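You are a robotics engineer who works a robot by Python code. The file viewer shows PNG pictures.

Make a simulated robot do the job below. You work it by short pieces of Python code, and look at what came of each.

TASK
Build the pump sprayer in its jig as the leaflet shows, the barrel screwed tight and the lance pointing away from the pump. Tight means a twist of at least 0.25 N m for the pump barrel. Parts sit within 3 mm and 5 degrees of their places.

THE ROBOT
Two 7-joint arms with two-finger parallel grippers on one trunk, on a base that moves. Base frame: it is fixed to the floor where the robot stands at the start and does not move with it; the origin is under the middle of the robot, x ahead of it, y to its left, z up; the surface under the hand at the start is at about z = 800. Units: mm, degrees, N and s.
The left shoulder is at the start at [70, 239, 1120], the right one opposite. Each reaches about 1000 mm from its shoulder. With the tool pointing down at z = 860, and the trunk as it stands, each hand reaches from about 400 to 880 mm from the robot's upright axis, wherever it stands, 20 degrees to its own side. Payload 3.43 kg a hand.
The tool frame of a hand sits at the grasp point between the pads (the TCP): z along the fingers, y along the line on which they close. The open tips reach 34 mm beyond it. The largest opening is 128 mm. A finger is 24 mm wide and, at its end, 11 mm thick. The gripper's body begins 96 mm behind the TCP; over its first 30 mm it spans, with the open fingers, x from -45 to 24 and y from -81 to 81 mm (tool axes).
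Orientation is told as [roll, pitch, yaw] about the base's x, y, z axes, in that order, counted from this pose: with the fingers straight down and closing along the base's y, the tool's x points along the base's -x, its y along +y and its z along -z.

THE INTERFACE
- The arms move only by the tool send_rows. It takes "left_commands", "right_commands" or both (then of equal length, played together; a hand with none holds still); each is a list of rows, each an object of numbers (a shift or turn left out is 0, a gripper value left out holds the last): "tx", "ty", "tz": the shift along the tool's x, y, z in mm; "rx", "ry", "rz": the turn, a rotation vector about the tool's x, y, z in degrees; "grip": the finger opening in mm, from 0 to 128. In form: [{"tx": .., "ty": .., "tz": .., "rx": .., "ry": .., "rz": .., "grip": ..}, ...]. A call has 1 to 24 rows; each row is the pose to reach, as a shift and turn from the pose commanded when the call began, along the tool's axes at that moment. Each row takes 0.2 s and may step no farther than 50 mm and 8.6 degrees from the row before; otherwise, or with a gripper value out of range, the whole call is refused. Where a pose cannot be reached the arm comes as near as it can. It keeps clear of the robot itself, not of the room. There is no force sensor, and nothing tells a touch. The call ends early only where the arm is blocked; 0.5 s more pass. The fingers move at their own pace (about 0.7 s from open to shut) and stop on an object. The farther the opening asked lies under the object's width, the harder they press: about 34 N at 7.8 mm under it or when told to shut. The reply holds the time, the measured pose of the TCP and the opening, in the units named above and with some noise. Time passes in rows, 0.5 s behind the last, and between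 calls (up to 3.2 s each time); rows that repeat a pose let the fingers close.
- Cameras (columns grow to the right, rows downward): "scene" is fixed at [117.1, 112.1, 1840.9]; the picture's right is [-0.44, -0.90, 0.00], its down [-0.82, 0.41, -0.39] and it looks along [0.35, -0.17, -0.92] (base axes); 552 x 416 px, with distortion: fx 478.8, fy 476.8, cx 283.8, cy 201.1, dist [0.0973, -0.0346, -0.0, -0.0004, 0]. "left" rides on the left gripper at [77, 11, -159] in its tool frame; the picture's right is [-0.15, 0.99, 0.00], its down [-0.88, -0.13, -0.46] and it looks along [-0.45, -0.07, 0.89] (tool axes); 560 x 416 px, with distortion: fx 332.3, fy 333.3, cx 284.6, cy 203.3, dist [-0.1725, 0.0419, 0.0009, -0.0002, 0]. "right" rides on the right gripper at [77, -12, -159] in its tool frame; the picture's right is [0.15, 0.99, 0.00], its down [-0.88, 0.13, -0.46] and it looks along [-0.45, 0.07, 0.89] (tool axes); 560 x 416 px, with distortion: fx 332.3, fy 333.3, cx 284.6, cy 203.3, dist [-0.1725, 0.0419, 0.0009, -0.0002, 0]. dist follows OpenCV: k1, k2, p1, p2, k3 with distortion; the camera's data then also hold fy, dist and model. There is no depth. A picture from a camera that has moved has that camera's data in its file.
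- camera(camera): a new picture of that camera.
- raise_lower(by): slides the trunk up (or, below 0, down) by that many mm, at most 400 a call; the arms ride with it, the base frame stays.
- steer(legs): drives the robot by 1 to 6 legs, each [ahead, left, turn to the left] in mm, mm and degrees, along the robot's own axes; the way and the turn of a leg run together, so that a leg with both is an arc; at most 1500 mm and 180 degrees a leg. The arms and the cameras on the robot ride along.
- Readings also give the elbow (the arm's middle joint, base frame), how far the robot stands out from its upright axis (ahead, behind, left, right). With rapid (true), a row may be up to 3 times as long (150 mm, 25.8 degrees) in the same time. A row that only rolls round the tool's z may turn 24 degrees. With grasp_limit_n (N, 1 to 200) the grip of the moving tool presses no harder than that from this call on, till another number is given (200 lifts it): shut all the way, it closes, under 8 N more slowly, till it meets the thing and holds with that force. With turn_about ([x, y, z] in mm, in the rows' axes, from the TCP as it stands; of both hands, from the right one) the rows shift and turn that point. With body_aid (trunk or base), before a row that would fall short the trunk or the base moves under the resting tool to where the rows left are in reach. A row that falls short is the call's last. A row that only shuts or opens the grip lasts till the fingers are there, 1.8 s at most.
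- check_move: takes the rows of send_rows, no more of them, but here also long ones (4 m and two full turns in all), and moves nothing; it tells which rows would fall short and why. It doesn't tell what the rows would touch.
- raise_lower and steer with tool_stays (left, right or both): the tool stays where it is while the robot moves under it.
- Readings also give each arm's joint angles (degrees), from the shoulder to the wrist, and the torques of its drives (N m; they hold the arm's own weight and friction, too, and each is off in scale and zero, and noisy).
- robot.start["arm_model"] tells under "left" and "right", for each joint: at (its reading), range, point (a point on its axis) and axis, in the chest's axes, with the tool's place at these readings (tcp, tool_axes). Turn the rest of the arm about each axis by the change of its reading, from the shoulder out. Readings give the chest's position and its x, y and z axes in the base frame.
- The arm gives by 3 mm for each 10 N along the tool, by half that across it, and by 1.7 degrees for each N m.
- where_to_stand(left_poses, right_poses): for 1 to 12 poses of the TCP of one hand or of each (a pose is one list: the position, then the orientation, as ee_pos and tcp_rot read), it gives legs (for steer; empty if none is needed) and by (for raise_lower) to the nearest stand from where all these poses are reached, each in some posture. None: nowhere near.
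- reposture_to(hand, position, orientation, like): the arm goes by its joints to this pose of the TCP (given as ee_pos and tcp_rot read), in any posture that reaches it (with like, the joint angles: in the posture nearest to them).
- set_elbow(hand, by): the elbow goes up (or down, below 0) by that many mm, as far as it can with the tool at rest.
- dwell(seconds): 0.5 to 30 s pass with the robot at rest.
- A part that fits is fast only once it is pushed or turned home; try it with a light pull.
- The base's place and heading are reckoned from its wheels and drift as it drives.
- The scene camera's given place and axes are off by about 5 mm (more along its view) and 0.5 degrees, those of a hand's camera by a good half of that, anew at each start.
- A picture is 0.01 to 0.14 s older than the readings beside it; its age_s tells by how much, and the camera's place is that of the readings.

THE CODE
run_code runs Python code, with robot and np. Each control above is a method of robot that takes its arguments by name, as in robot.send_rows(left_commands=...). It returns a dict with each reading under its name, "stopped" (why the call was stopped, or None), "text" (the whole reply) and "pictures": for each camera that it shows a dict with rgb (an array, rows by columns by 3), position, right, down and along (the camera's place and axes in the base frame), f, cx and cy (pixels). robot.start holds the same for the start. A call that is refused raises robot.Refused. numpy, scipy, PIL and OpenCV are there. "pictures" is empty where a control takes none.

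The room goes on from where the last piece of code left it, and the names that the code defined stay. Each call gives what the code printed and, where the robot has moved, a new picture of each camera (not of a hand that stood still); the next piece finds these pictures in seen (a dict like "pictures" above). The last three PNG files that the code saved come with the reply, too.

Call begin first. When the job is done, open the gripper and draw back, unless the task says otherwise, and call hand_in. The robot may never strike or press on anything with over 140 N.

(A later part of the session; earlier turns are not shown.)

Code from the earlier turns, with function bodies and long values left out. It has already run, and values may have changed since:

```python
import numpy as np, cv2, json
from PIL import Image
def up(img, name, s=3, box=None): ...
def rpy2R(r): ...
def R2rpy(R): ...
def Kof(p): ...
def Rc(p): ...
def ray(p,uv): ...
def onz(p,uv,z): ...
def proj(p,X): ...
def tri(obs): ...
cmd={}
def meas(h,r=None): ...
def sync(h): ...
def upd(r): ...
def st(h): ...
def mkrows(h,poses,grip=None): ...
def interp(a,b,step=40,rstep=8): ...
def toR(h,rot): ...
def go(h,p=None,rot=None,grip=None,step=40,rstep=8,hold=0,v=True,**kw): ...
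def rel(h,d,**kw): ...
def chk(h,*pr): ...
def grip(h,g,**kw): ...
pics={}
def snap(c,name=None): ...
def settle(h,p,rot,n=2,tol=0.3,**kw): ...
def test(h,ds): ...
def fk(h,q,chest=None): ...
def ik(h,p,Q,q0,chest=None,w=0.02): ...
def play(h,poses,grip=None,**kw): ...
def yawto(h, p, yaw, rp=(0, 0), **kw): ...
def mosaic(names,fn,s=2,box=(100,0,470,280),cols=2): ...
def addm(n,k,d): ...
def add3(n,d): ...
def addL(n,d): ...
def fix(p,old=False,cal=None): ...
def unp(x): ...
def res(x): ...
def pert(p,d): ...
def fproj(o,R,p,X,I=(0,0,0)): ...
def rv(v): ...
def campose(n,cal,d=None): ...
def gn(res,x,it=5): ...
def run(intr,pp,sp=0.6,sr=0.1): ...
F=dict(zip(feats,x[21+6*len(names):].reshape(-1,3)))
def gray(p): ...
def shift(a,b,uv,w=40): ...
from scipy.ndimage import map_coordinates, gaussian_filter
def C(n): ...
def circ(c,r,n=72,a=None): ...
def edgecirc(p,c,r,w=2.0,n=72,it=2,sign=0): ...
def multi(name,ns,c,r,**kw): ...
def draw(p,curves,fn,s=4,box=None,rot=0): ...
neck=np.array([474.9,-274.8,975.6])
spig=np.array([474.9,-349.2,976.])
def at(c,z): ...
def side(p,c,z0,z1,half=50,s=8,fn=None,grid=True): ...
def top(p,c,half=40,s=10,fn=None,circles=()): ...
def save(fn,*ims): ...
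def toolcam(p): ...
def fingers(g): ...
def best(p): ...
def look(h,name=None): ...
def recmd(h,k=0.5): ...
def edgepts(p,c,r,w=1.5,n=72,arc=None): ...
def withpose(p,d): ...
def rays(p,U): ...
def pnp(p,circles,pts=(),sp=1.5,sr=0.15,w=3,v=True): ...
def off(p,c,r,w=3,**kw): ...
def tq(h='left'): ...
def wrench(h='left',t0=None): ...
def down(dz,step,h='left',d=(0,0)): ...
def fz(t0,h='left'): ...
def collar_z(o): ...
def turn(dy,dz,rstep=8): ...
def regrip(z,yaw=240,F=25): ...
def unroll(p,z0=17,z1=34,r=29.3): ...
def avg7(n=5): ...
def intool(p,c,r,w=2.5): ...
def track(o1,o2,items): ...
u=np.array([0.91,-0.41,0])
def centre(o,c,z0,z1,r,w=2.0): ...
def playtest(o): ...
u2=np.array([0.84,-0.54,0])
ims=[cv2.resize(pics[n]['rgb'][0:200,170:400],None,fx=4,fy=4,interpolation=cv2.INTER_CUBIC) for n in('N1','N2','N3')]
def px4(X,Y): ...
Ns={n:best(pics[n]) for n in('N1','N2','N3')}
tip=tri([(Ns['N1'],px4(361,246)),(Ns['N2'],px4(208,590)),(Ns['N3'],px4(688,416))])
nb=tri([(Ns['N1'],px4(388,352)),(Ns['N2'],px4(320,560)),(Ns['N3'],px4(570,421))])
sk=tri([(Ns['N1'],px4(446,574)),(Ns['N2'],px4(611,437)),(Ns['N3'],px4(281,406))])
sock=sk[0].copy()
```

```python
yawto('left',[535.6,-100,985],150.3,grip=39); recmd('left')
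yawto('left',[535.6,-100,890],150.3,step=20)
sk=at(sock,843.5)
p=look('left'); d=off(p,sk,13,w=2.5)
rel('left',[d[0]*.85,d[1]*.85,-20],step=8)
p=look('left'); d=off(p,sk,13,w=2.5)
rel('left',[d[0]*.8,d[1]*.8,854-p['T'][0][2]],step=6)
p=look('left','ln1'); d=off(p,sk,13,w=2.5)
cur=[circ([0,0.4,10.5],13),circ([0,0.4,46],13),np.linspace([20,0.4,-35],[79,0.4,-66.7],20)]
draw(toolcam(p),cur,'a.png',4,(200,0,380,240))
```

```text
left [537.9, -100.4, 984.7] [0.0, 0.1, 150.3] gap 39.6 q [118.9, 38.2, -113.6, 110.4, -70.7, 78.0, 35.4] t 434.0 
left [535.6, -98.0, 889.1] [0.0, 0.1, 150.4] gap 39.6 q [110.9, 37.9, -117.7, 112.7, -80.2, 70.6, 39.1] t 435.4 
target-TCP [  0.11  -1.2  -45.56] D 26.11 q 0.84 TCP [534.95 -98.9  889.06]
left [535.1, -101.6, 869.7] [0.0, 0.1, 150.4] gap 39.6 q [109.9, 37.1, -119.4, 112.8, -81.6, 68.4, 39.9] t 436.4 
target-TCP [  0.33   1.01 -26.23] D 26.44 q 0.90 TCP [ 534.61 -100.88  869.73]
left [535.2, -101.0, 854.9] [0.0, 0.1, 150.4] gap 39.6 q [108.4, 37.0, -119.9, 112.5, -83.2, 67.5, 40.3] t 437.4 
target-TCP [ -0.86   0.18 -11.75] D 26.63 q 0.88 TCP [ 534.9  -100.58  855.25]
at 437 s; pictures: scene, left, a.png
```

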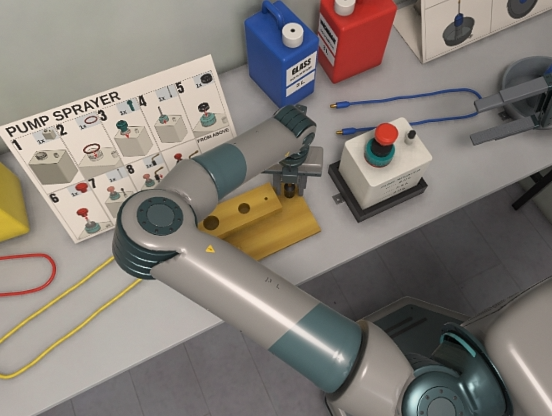

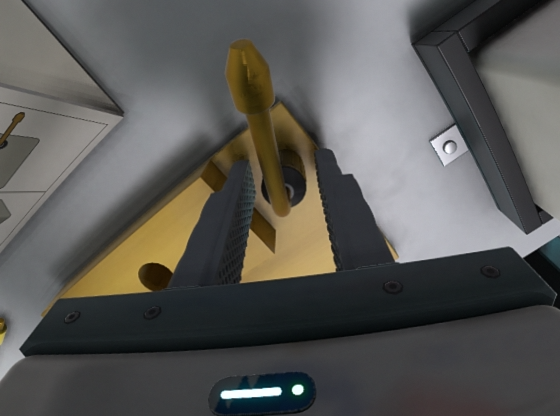

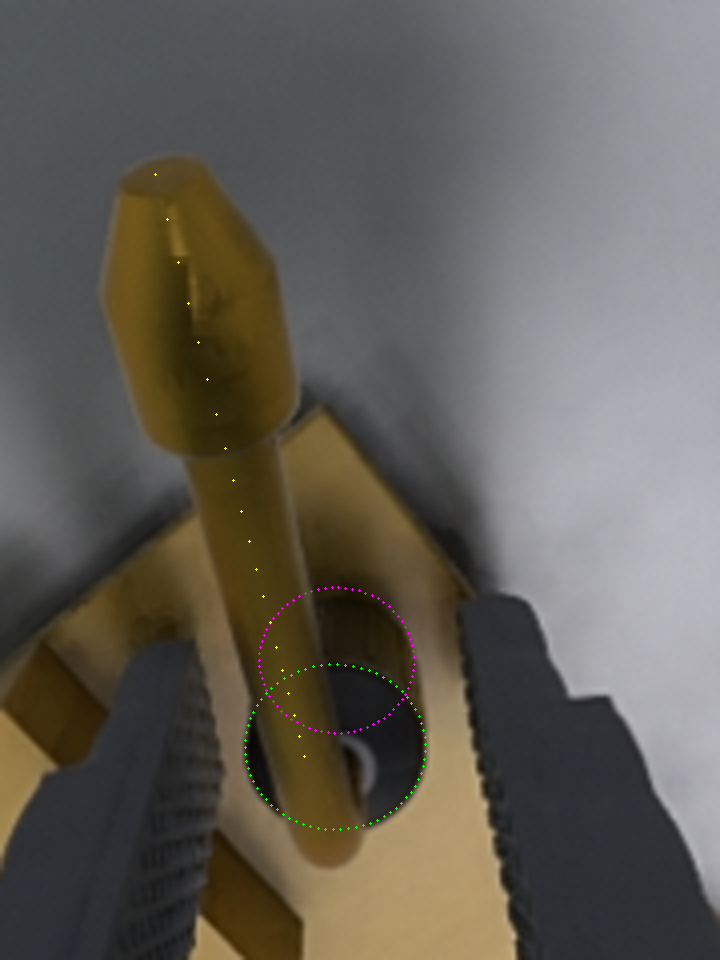

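```python
grip('left',0,grasp_limit_n=30)
rel('left',[0,0,45],step=6)
p=look('left','ln2'); print(edgecirc(toolcam(p),[0,0.4,10.5],13,w=2))
draw(toolcam(p),cur,'a.png',4,(200,0,380,240))
sync('right'); chk('right',([410,-505,1015],[72,0,-15]))
```

```text
left [534.7, -101.1, 854.9] [-0.1, 0.0, 150.4] gap 25.4 q [108.4, 37.0, -119.9, 112.5, -83.2, 67.6, 40.4] t 438.2 
left [534.8, -99.8, 899.3] [-0.1, 0.0, 150.4] gap 25.4 q [112.0, 37.8, -117.4, 112.7, -78.9, 71.4, 38.9] t 440.2 
(array([-0.49,  0.55, 10.5 ]), np.float64(13.186097247356534), 0.7962962962962963)
every row is in reach
at 440 s; pictures: scene, left, a.png
```

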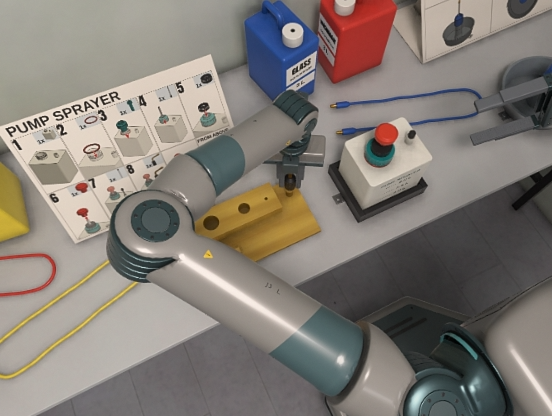

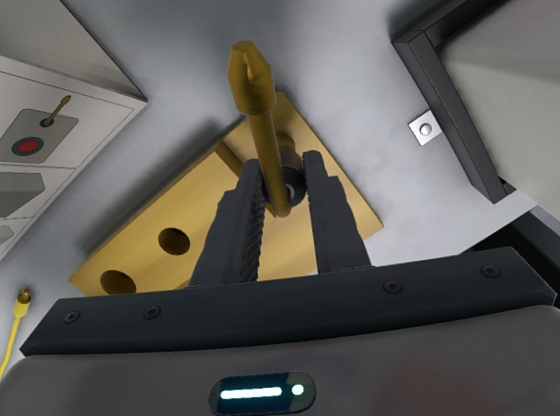

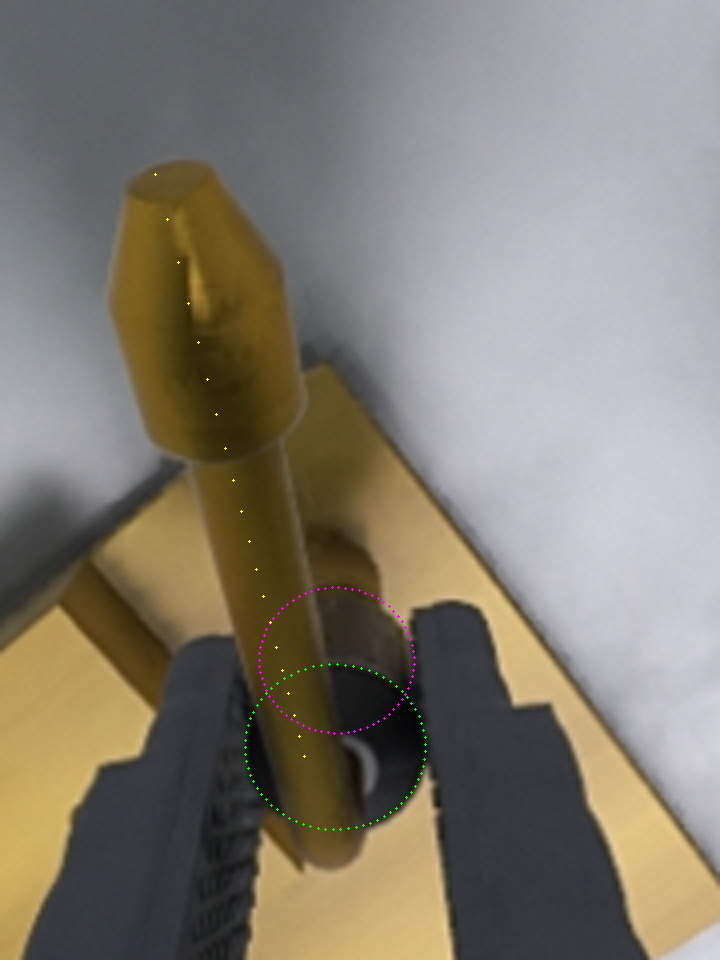

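```python
go('right',[410,-505,1015],[72,0,-15])
recmd('left'); yawto('left',[535,-100,1120],150.3); recmd('left')
yawto('left',[535,-345,1120],90.7); recmd('left')
yawto('left',[474.5,-349,1120],90.7,step=25); recmd('left')
yawto('left',[474.5,-349,1050],90.7,step=15)
p=look('left','ln3'); o=look('right','O14')
save('a.png',side(o,spig,950,1050,30,9),draw(p,[circ(at(spig,956),9),circ(spig,9),circ(at(spig,990),7)],None,8,(240,105,330,215)))
```

```text
right [408.4, -504.4, 1014.3] [71.8, 0.3, -15.0] gap 127.9 q [-53.1, 93.7, 45.7, 137.3, 147.8, -26.2, 23.1] t 440.9 
left [532.4, -103.7, 1119.0] [-0.1, 0.0, 149.9] gap 25.4 q [128.6, 36.5, -107.8, 102.2, -59.3, 90.2, 30.4] t 442.7 
left [534.9, -342.8, 1120.6] [-0.5, 0.2, 90.9] gap 25.4 q [120.4, 8.5, -95.7, 86.1, -60.4, 90.9, -13.3] t 444.9 
left [475.7, -348.9, 1121.0] [0.0, -0.1, 90.9] gap 25.4 q [122.4, 9.6, -93.7, 95.7, -58.2, 88.9, -4.8] t 446.0 
left [474.9, -348.4, 1050.3] [0.3, 0.1, 90.4] gap 25.4 q [117.9, 9.9, -97.5, 101.5, -63.2, 82.4, -2.1] t 447.6
at 448 s; pictures: scene, right, left, a.png
```

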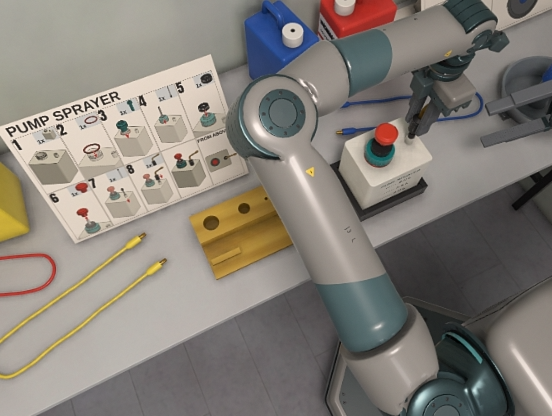

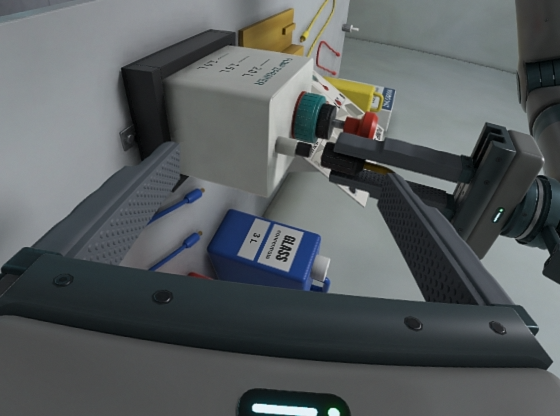

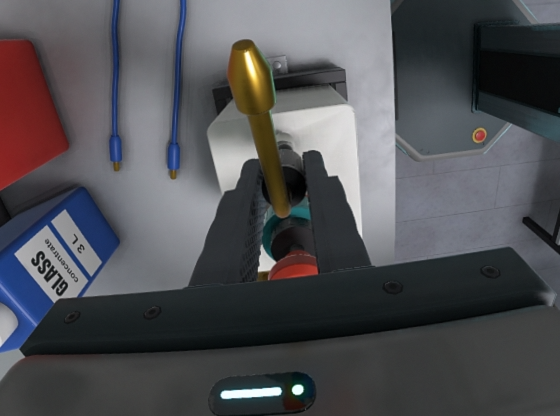

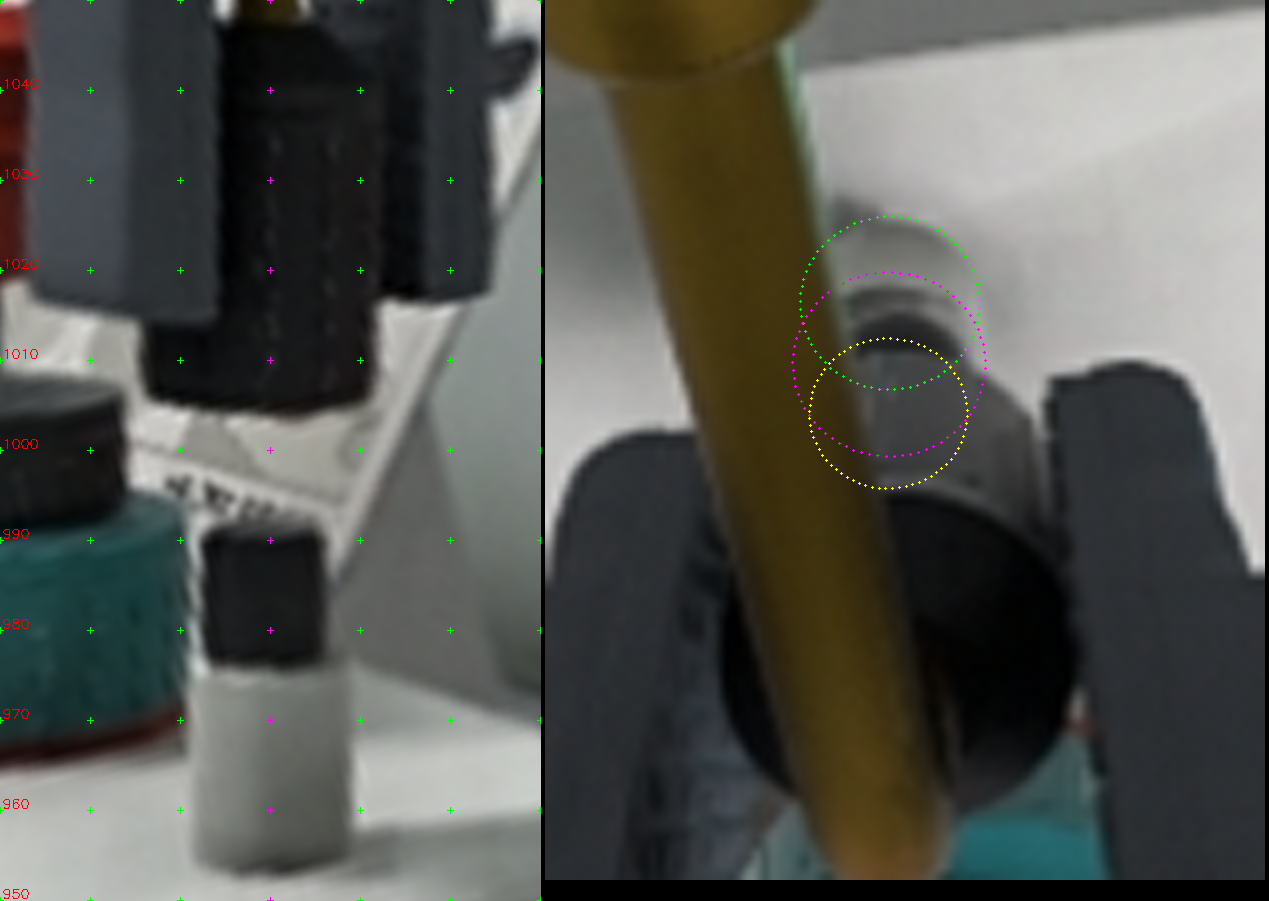

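```python
def tankedges(p,z=956):
    # side edges and the end edge of the tank's top, in base mm
    img=top(p,[475,-335,z],75,6).astype(float); s=6; out=[]
    def e(prof,a,x0,w=3):
        g=np.linalg.norm(np.gradient(gaussian_filter(prof,(1.5,0)),axis=0),axis=1); m=np.abs(a-x0)<w; gg=g[m]-0.5*g[m].max(); gg[gg<0]=0; return (a[m]*gg).sum()/gg.sum()
    ax=475+75-np.arange(img.shape[0])/s; ay=-335+75-np.arange(img.shape[1])/s
    for y0,y1 in((-362,-356),):
        m=(ay>y0)&(ay<y1); prof=img[:,m].mean(1); out+=[e(prof,ax,415),e(prof,ax,535)]
    for x0,x1 in((428,438),(445,455),(512,522)):
        m=(ax>x0)&(ax<x1); out.append(e(img[m].mean(0),ay,-374,4))
    return np.array(out)
for n in('B3','B2','B1'): print(n,tankedges(C(n)),edgecirc(C(n),spig,3.9,w=2)[0])
down(10,5,d=(0.3,-1.5)); t0=tq()
p=look('left'); o=look('right'); print(tankedges(p),'socket',p['T'][0]+p['T'][1]@[-0.5,0.55,46])
save('a.png',side(o,spig,960,1020,25,13),top(p,[475,-335,956],75,5))
```

```text
B3 [ 416.78  534.59 -374.49 -376.47 -377.12] [ 475.01 -349.06  976.  ]
B2 [ 414.62  534.39 -373.96 -373.88 -373.72] [ 474.91 -349.3   976.  ]
B1 [ 415.32  534.3  -373.29 -373.16 -373.22] [ 475.1  -349.26  976.  ]
cmd [ 474.8 -350.5 1040. ] meas-cmd [-0.4  0.5  0.2] rot [0.3, 0.1, 90.4] gap 25.4 tq [20.67  1.55  5.45 -3.74  0.26 -0.2   0.14]
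[ 415.15  533.28 -374.45 -374.4  -374.97] socket [ 472.33 -349.61  994.71]
at 449 s; pictures: scene, left, a.png
```

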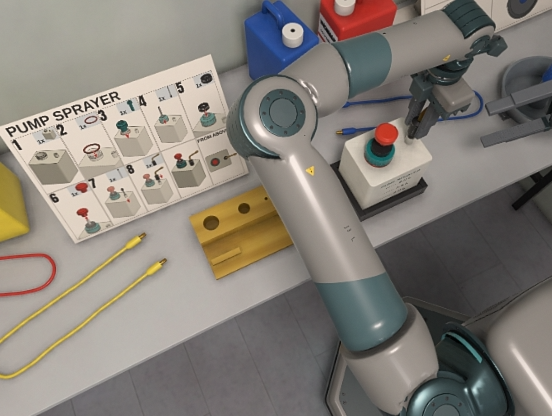

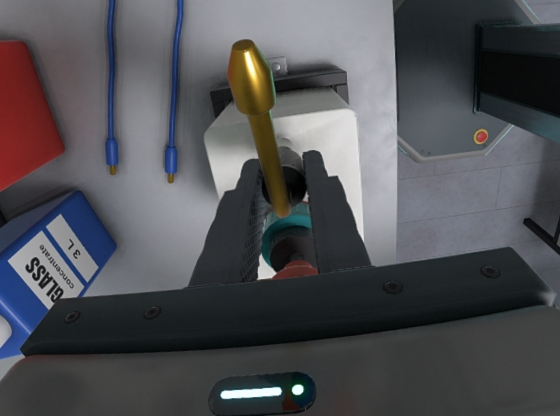

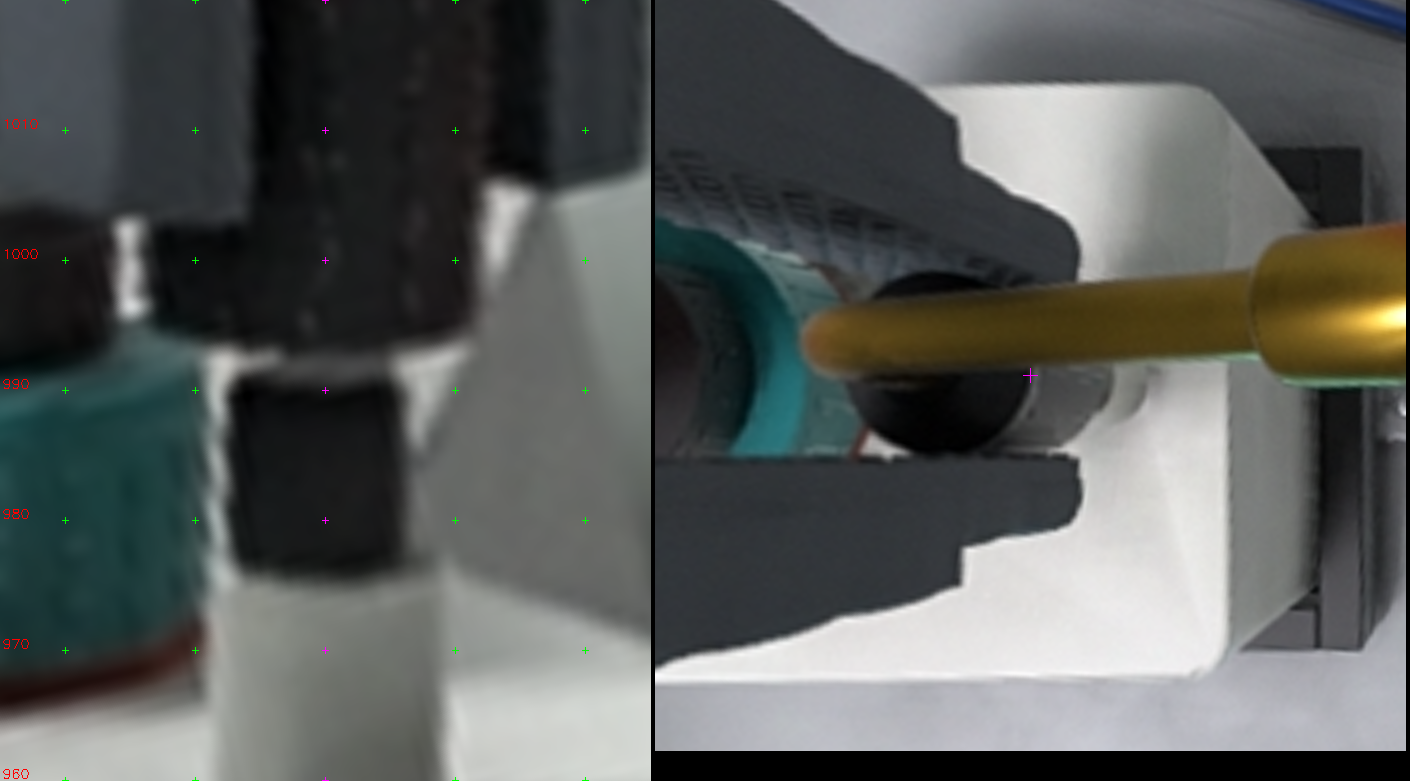

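```python
down(0.5,2,d=(1.5,-0.2)); down(13,2.5); print(fz(t0))
p=look('left'); o=look('right'); print(tankedges(p),'socket',p['T'][0]+p['T'][1]@[-0.5,0.55,46])
save('a.png',side(o,spig,950,1010,25,13))
```

```text
cmd [ 476.3 -350.7 1039.5] meas-cmd [-0.2  1.   1. ] rot [0.4, 0.1, 90.4] gap 25.4 tq [21.26  0.91  5.57 -5.03  0.33  0.05  0.1 ]
cmd [ 476.3 -350.7 1026.5] meas-cmd [-0.3  0.1  2.2] rot [0.4, 0.1, 90.4] gap 25.4 tq [20.31  1.72  5.19 -4.02  0.18 -0.15  0.18]
[-0.84  0.01  0.76]
[ 415.36  533.68 -373.83 -373.86 -374.1 ] socket [ 474.43 -349.8   981.58]
at 451 s; pictures: scene, left, a.png
```

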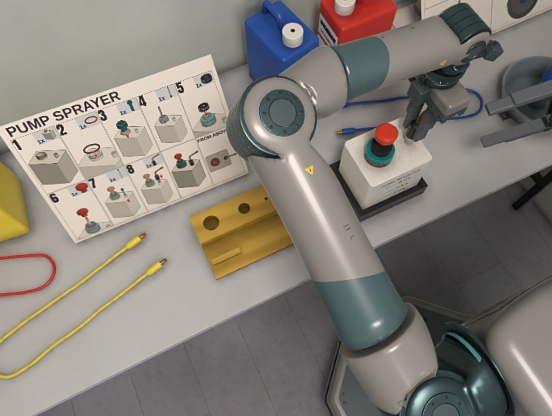

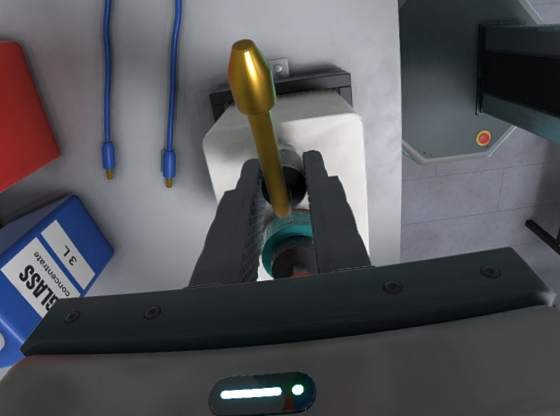

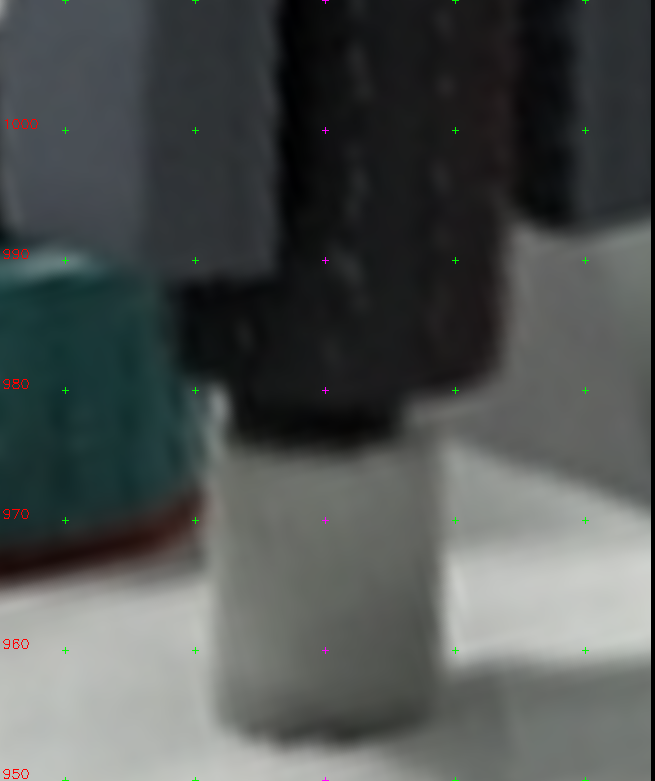

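```python
grip('left',0,grasp_limit_n=34); t0=tq(); ims=[]
down(2,2,d=(-0.3,0.4))
for i in range(13):
    down(2.5,2.5); f=fz(t0); print('   F',f); ims.append(side(look('right'),spig,945,1000,24,7))
    if f[2]>8: break
save('a.png',*ims[-5:])
```

```text
left [475.9, -350.6, 1028.7] [0.4, 0.1, 90.4] gap 25.4 q [116.1, 9.5, -98.7, 102.5, -65.3, 80.7, -1.1] t 451.4 
cmd [ 476.  -350.3 1024.5] meas-cmd [-0.3 -0.1  2.7] rot [0.4, 0.1, 90.4] gap 25.4 tq [20.78  1.49  5.19 -4.72  0.2  -0.08  0.12]
cmd [ 476.  -350.3 1022. ] meas-cmd [-0.8  1.3  2.2] rot [0.3, 0.2, 90.4] gap 25.4 tq [20.48  0.81  5.33 -3.94  0.25 -0.1   0.18]
   F [0.41 0.82 0.81]
cmd [ 476.  -350.3 1019.5] meas-cmd [0.1 1.3 1.6] rot [0.3, 0.2, 90.4] gap 25.4 tq [20.73  1.61  5.91 -3.56  0.19 -0.1   0.11]
   F [ 1.09 -0.35 -0.65]
cmd [ 476.  -350.3 1017. ] meas-cmd [ 1.1  0.8 -0.5] rot [0.4, 0.2, 90.4] gap 25.4 tq [20.48  1.7   5.01 -4.48  0.16 -0.04  0.2 ]
   F [-1.07 -0.09  0.8 ]
cmd [ 476.  -350.3 1014.5] meas-cmd [-0.4  0.2  1.3] rot [0.3, 0.2, 90.4] gap 25.4 tq [20.91  0.54  5.21 -3.43  0.22 -0.15  0.05]
   F [1.36 0.49 0.37]
cmd [ 476.  -350.3 1012. ] meas-cmd [0.4 0.6 1.4] rot [0.4, 0.2, 90.4] gap 25.4 tq [20.62  1.21  5.6  -3.42  0.23 -0.17  0.22]
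   F [ 1.28 -0.03  0.01]
cmd [ 476.  -350.3 1009.5] meas-cmd [0.7 0.8 1.4] rot [0.4, 0.2, 90.4] gap 25.4 tq [20.27  0.93  5.43 -4.27  0.1  -0.21  0.21]
   F [-0.43  1.34  1.12]
cmd [ 476.  -350.3 1007. ] meas-cmd [-0.5  2.1  0. ] rot [0.4, 0.2, 90.4] gap 25.4 tq [20.77  0.35  4.88 -3.62  0.27 -0.24  0.15]
   F [0.91 0.85 1.06]
cmd [ 476.  -350.3 1004.5] meas-cmd [-0.5  1.3  0.1] rot [0.3, 0.2, 90.4] gap 25.4 tq [21.03  1.04  5.78 -3.8   0.29 -0.1   0.16]
   F [ 0.99  0.39 -0.67]
cmd [ 476.  -350.3 1002. ] meas-cmd [-0.4  1.   2.2] rot [0.3, 0.2, 90.4] gap 25.4 tq [19.1   0.45  3.9  -4.14  0.11 -0.08  0.  ]
   F [-1.02  1.22  4.64]
cmd [ 476.  -350.3  999.5] meas-cmd [-0.8  1.2  5.5] rot [0.1, 0.6, 90.4] gap 25.4 tq [16.88 -0.17  2.22 -1.12  0.36 -0.4   0.19]
   F [ 3.12 -0.77  9.15]
at 458 s; pictures: scene, left, a.png
```

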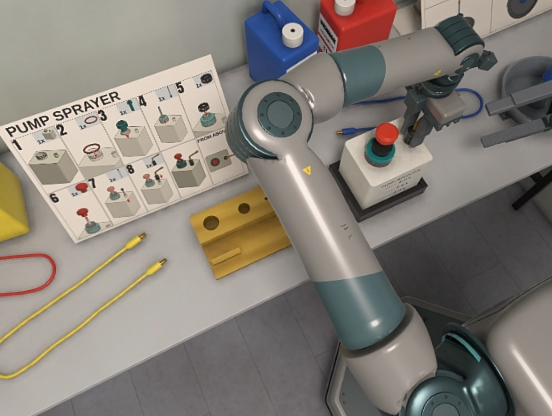

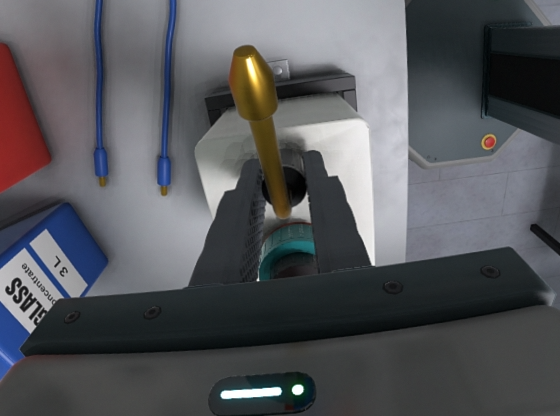

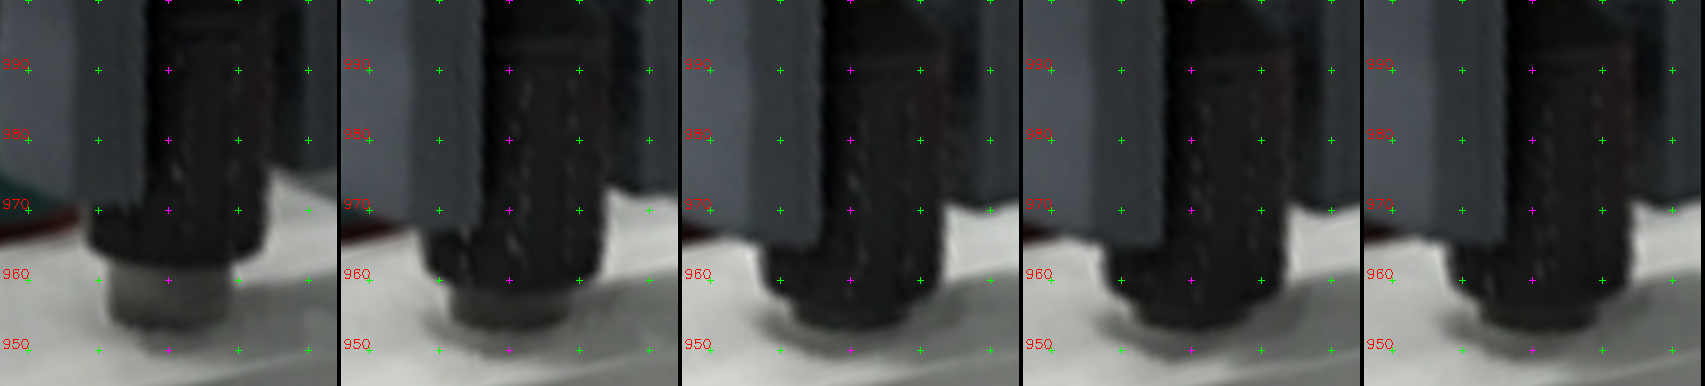

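```python
oa=look('right'); pa=look('left'); ims=[]
items=[('socket',at(spig,962)+12*u2,6),('cap',at(neck,990)-12*u,9),('tank corner',np.array([415,-370,955.]),14),('jig',F['jFR'],14)]
for z in (997,994.5,1003.5,1006,1007.5):
    down(cmd['left'][0][2]-z,2.5); print('   F',fz(t0)); ob=look('right'); track(oa,ob,items); print('   nozzle shift px',shift(pa,look('left'),(248,62),14)); ims.append(side(ob,spig,945,1000,24,7))
save('a.png',*ims)
```

```text
cmd [ 476.  -350.3  997. ] meas-cmd [-0.8  1.7  7.9] rot [0.1, 0.6, 90.4] gap 25.4 tq [14.74 -1.28  1.35 -1.29  0.24 -0.48  0.2 ]
   F [ 2.07  1.45 13.92]
    socket dz 0.33    cap dz 0.09    tank corner dz 0.21    jig dz 0.19
   nozzle shift px [-0.07  0.46]
cmd [ 476.  -350.3  994.5] meas-cmd [-0.8  1.6 10.4] rot [0.1, 0.6, 90.4] gap 25.3 tq [13.59 -2.79  0.43 -0.58  0.21 -0.7   0.18]
   F [ 2.93  2.98 17.27]
    socket dz 0.10    cap dz -0.25    tank corner dz 0.06    jig dz 0.02
   nozzle shift px [-0.13  1.04]
cmd [ 476.  -350.3 1003.5] meas-cmd [-0.7  1.2  1.5] rot [0.1, 0.4, 90.3] gap 25.3 tq [20.47  1.11  4.87 -3.76  0.13 -0.23  0.18]
   F [0.17 0.16 1.19]
    socket dz 0.23    cap dz 0.23    tank corner dz 0.12    jig dz -0.43
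   nozzle shift px [-0.03  1.76]
cmd [ 476.  -350.3 1006. ] meas-cmd [-0.4  1.6 -0.9] rot [0.2, 0.4, 90.3] gap 25.3 tq [22.23  1.62  5.94 -4.6   0.26  0.29  0.2 ]
   F [-0.06 -0.48 -2.81]
    socket dz 0.15    cap dz 0.40    tank corner dz 0.65    jig dz 0.03
   nozzle shift px [-0.01  1.82]
cmd [ 476.  -350.3 1007.5] meas-cmd [ 0.5 -0.5  0.4] rot [0.2, 0.4, 90.3] gap 25.3 tq [22.18  1.56  6.39 -4.42  0.4   0.19  0.04]
   F [ 0.61 -0.22 -3.26]
    socket dz 1.40    cap dz 1.33    tank corner dz 1.58    jig dz -0.02
   nozzle shift px [0.02 1.88]
at 461 s; pictures: scene, a.png
```

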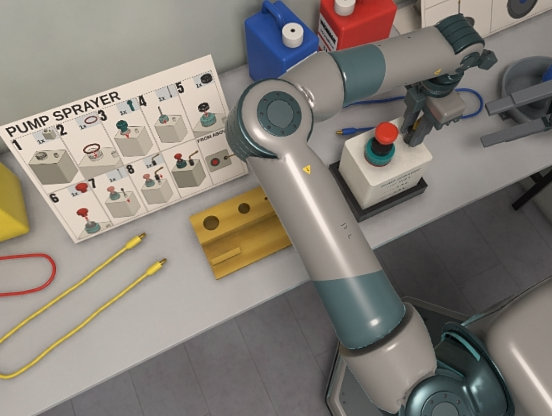

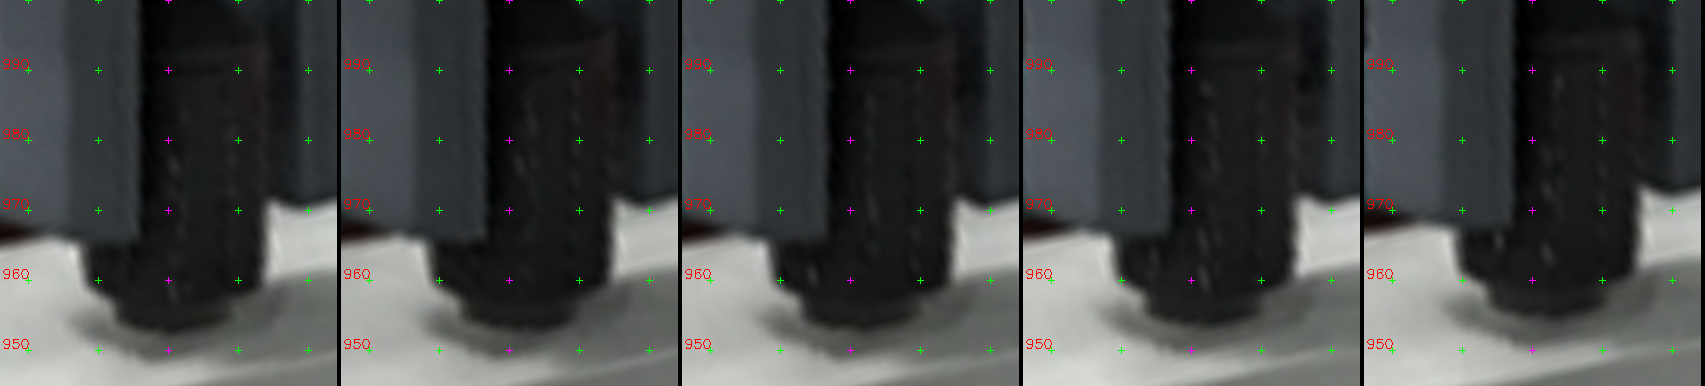

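```python
down(5.5,2); print(fz(t0)); down(-2,2)
grip('left',46)
rel('left',[0,0,130],step=14); recmd('left')
for nm,pos,yw in (('Z1',[480,-335,1140],90),('Z2',[450,-350,1140],180),('Z3',[500,-350,1140],0)):
    yawto('left',pos,yw,grip=128); recmd('left'); snap('left',nm)
o=look('right','O15')
ims=[cv2.resize(pics[n]['rgb'][0:230,150:420],None,fx=4,fy=4,interpolation=cv2.INTER_CUBIC) for n in('Z1','Z2','Z3')]
for k,f in enumerate('abc'): Image.fromarray(ims[k]).save(f+'.png')
```

```text
cmd [ 476.  -350.3 1002. ] meas-cmd [0.6 0.6 3. ] rot [0.0, 0.3, 90.4] gap 25.3 tq [19.59  1.11  4.84 -4.12 -0.03 -0.05  0.05]
[-0.76  0.74  2.61]
cmd [ 476.  -350.3 1004. ] meas-cmd [0.7 0.8 1. ] rot [0.0, 0.3, 90.4] gap 25.3 tq [20.88  0.46  4.57 -4.19 -0.02 -0.06  0.25]
left [476.1, -349.6, 1004.5] [0.0, 0.2, 90.4] gap 45.9 q [114.3, 9.4, -99.8, 103.7, -67.8, 79.2, 0.1] t 463.0 
left [478.0, -349.8, 1135.2] [0.0, 0.2, 90.4] gap 45.9 q [123.3, 9.5, -93.3, 94.2, -57.1, 89.8, -6.2] t 465.5 
left [478.9, -332.3, 1139.9] [0.3, 0.1, 90.0] gap 127.7 q [123.4, 11.3, -93.1, 94.9, -57.0, 90.8, -7.5] t 466.7 
left [449.8, -350.5, 1140.2] [-0.1, -0.1, 179.9] gap 127.7 q [138.3, 7.0, -109.6, 98.0, -42.6, 76.1, 75.6] t 469.7 
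left [499.6, -351.1, 1139.9] [0.0, -0.3, 0.1] gap 127.7 q [114.8, 8.2, -82.6, 89.8, -65.5, 100.0, -95.0] t 474.8
at 475 s; pictures: scene, left, a.png, b.png, c.png
```

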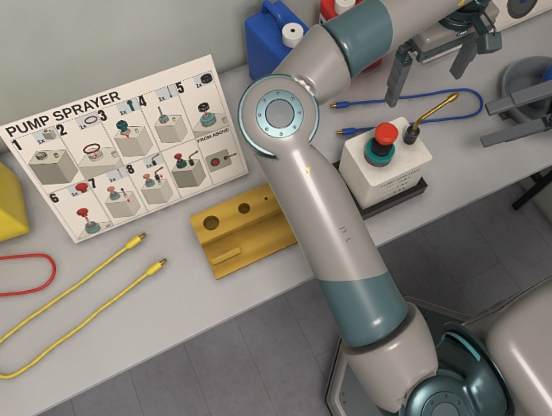

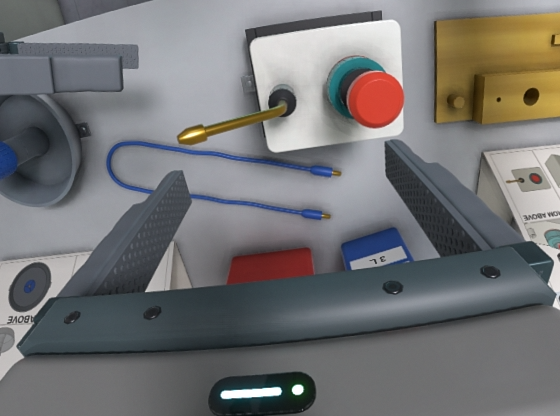

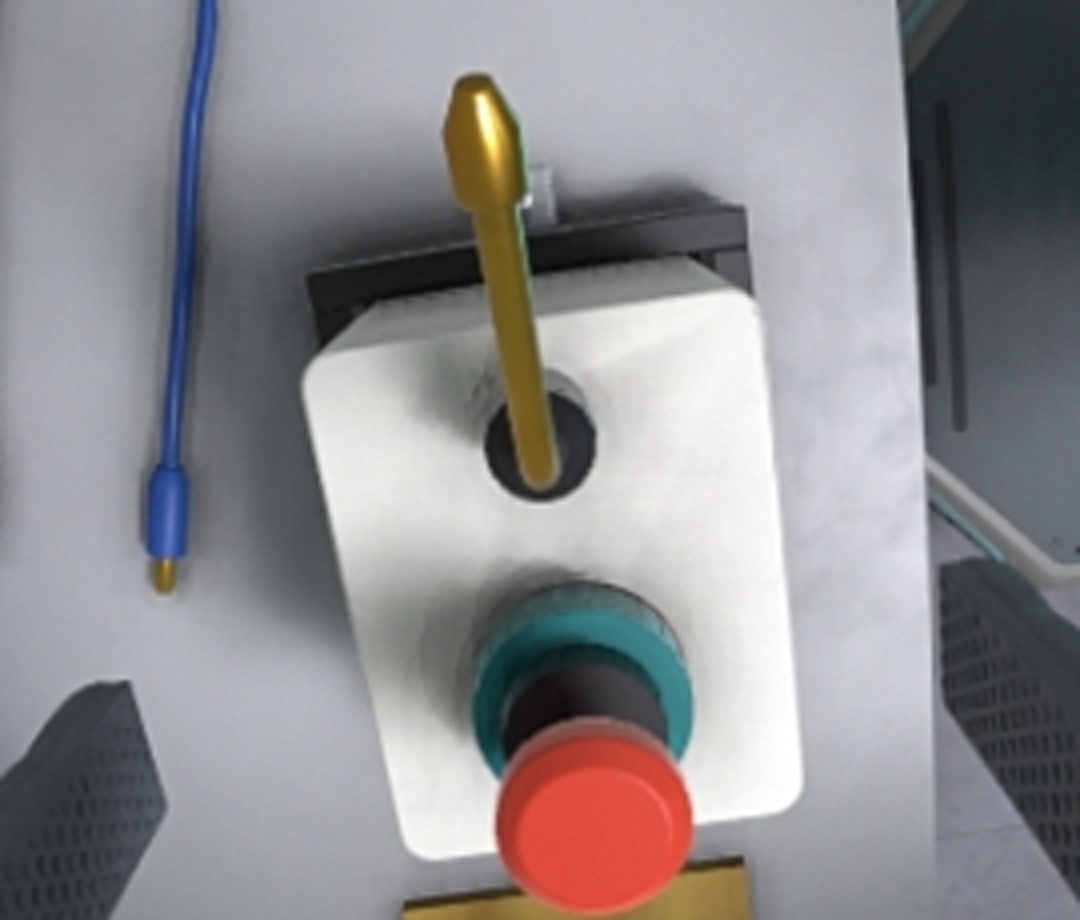

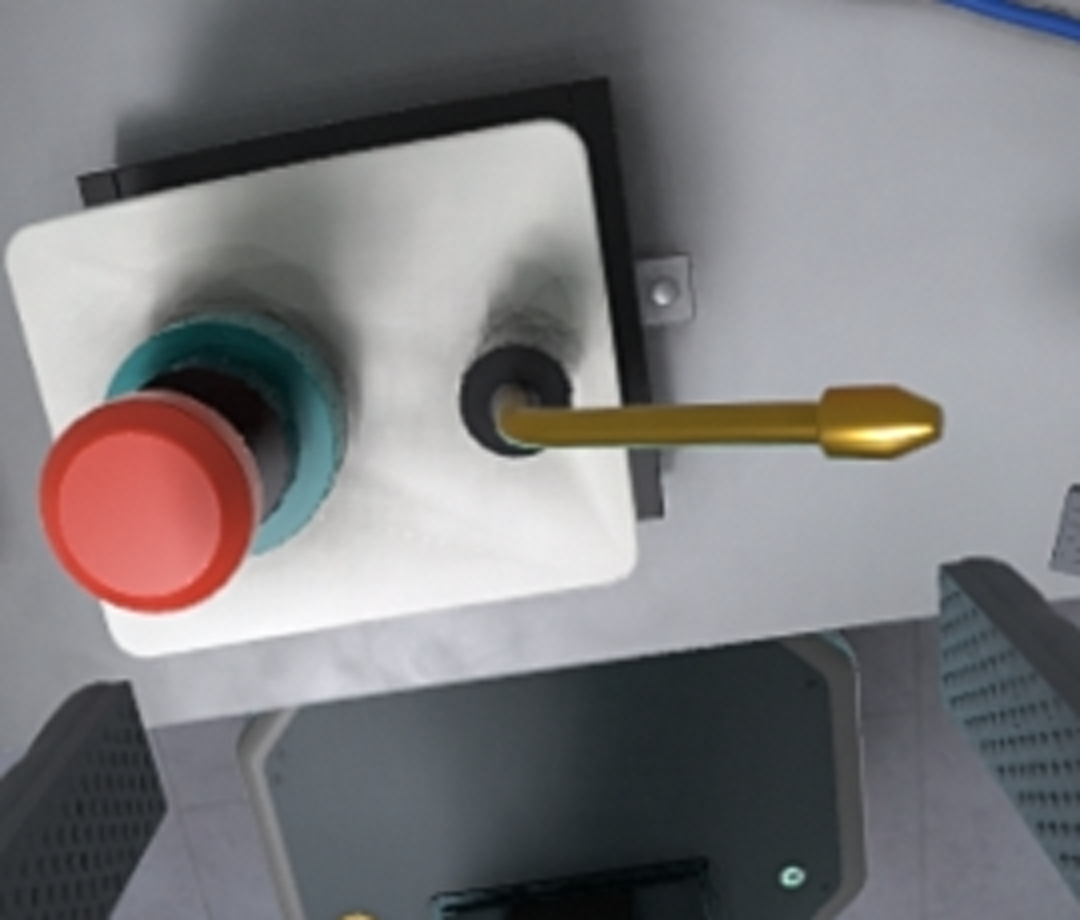

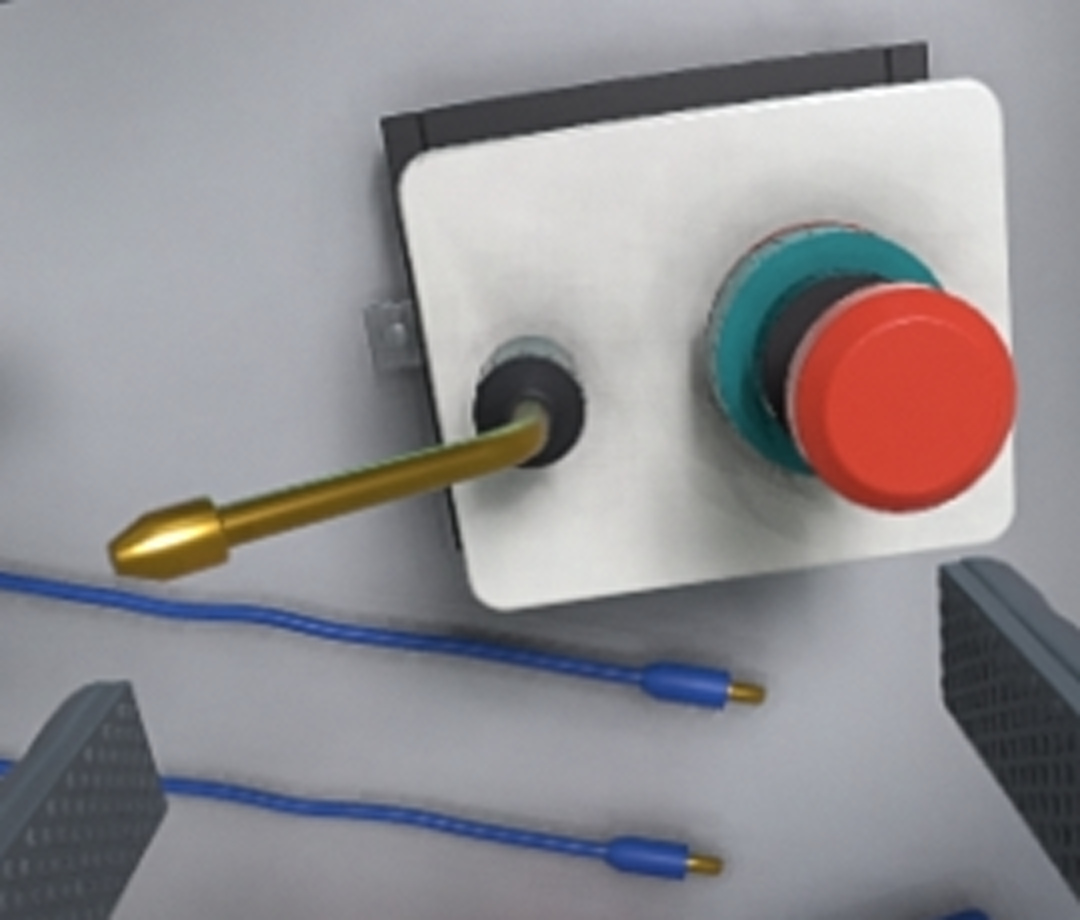

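```python
def pz(X,Y): return ((X+.5)/4-.5+150,(Y+.5)/4-.5)
Z={n:best(pics[n]) for n in('Z1','Z2','Z3')}
tip=tri([(Z['Z1'],pz(473,82)),(Z['Z2'],pz(940,419)),(Z['Z3'],pz(112,558))])
sk=tri([(Z['Z1'],pz(541,446)),(Z['Z2'],pz(516,400)),(Z['Z3'],pz(530,411))])
kt=tri([(Z['Z1'],pz(596,836)),(Z['Z2'],pz(140,511)),(Z['Z3'],pz(915,404))])
print(tip,sk,kt)
v=tip[0]-sk[0]; w=sk[0]-kt[0]; print('lance heading',np.degrees(np.arctan2(v[1],v[0])),'pump->spigot',np.degrees(np.arctan2(w[1],w[0])),'nozzle reach/rise',np.linalg.norm(v[:2]),v[2])
save('a.png',side(o,(neck+spig)/2,800,1090,130,3.5,grid=False),side(o,(neck+spig)/2,935,1065,60,7))
yawto('left',[480,-330,1200],0); yawto('left',[450,-30,1200],0)
sync('right'); chk('right',([410,-520,1130],[45,0,-10]),([420,-570,1210],[0,0,0]))
```

```text
(array([ 475.44, -424.89, 1073.89]), [1.55, 1.04, 0.55]) (array([ 475.52, -349.18,  995.2 ]), [1.38, 0.78, 0.62]) (array([ 474.67, -273.61, 1045.89]), [1.43, 0.85, 0.72])
lance heading -90.06060558835392 pump->spigot -89.3534062235713 nozzle reach/rise 75.70962465790906 78.68813624962172
left [479.5, -331.8, 1200.9] [0.0, -0.2, 0.1] gap 127.7 q [122.2, 10.3, -83.2, 88.6, -58.3, 101.8, -96.8] t 476.0 
left [448.7, -30.0, 1199.4] [0.1, 0.1, 0.1] gap 127.7 q [130.8, 48.2, -93.3, 108.2, -54.9, 106.5, -116.0] t 478.4 
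every row is in reach
at 478 s; pictures: scene, left, a.png
```

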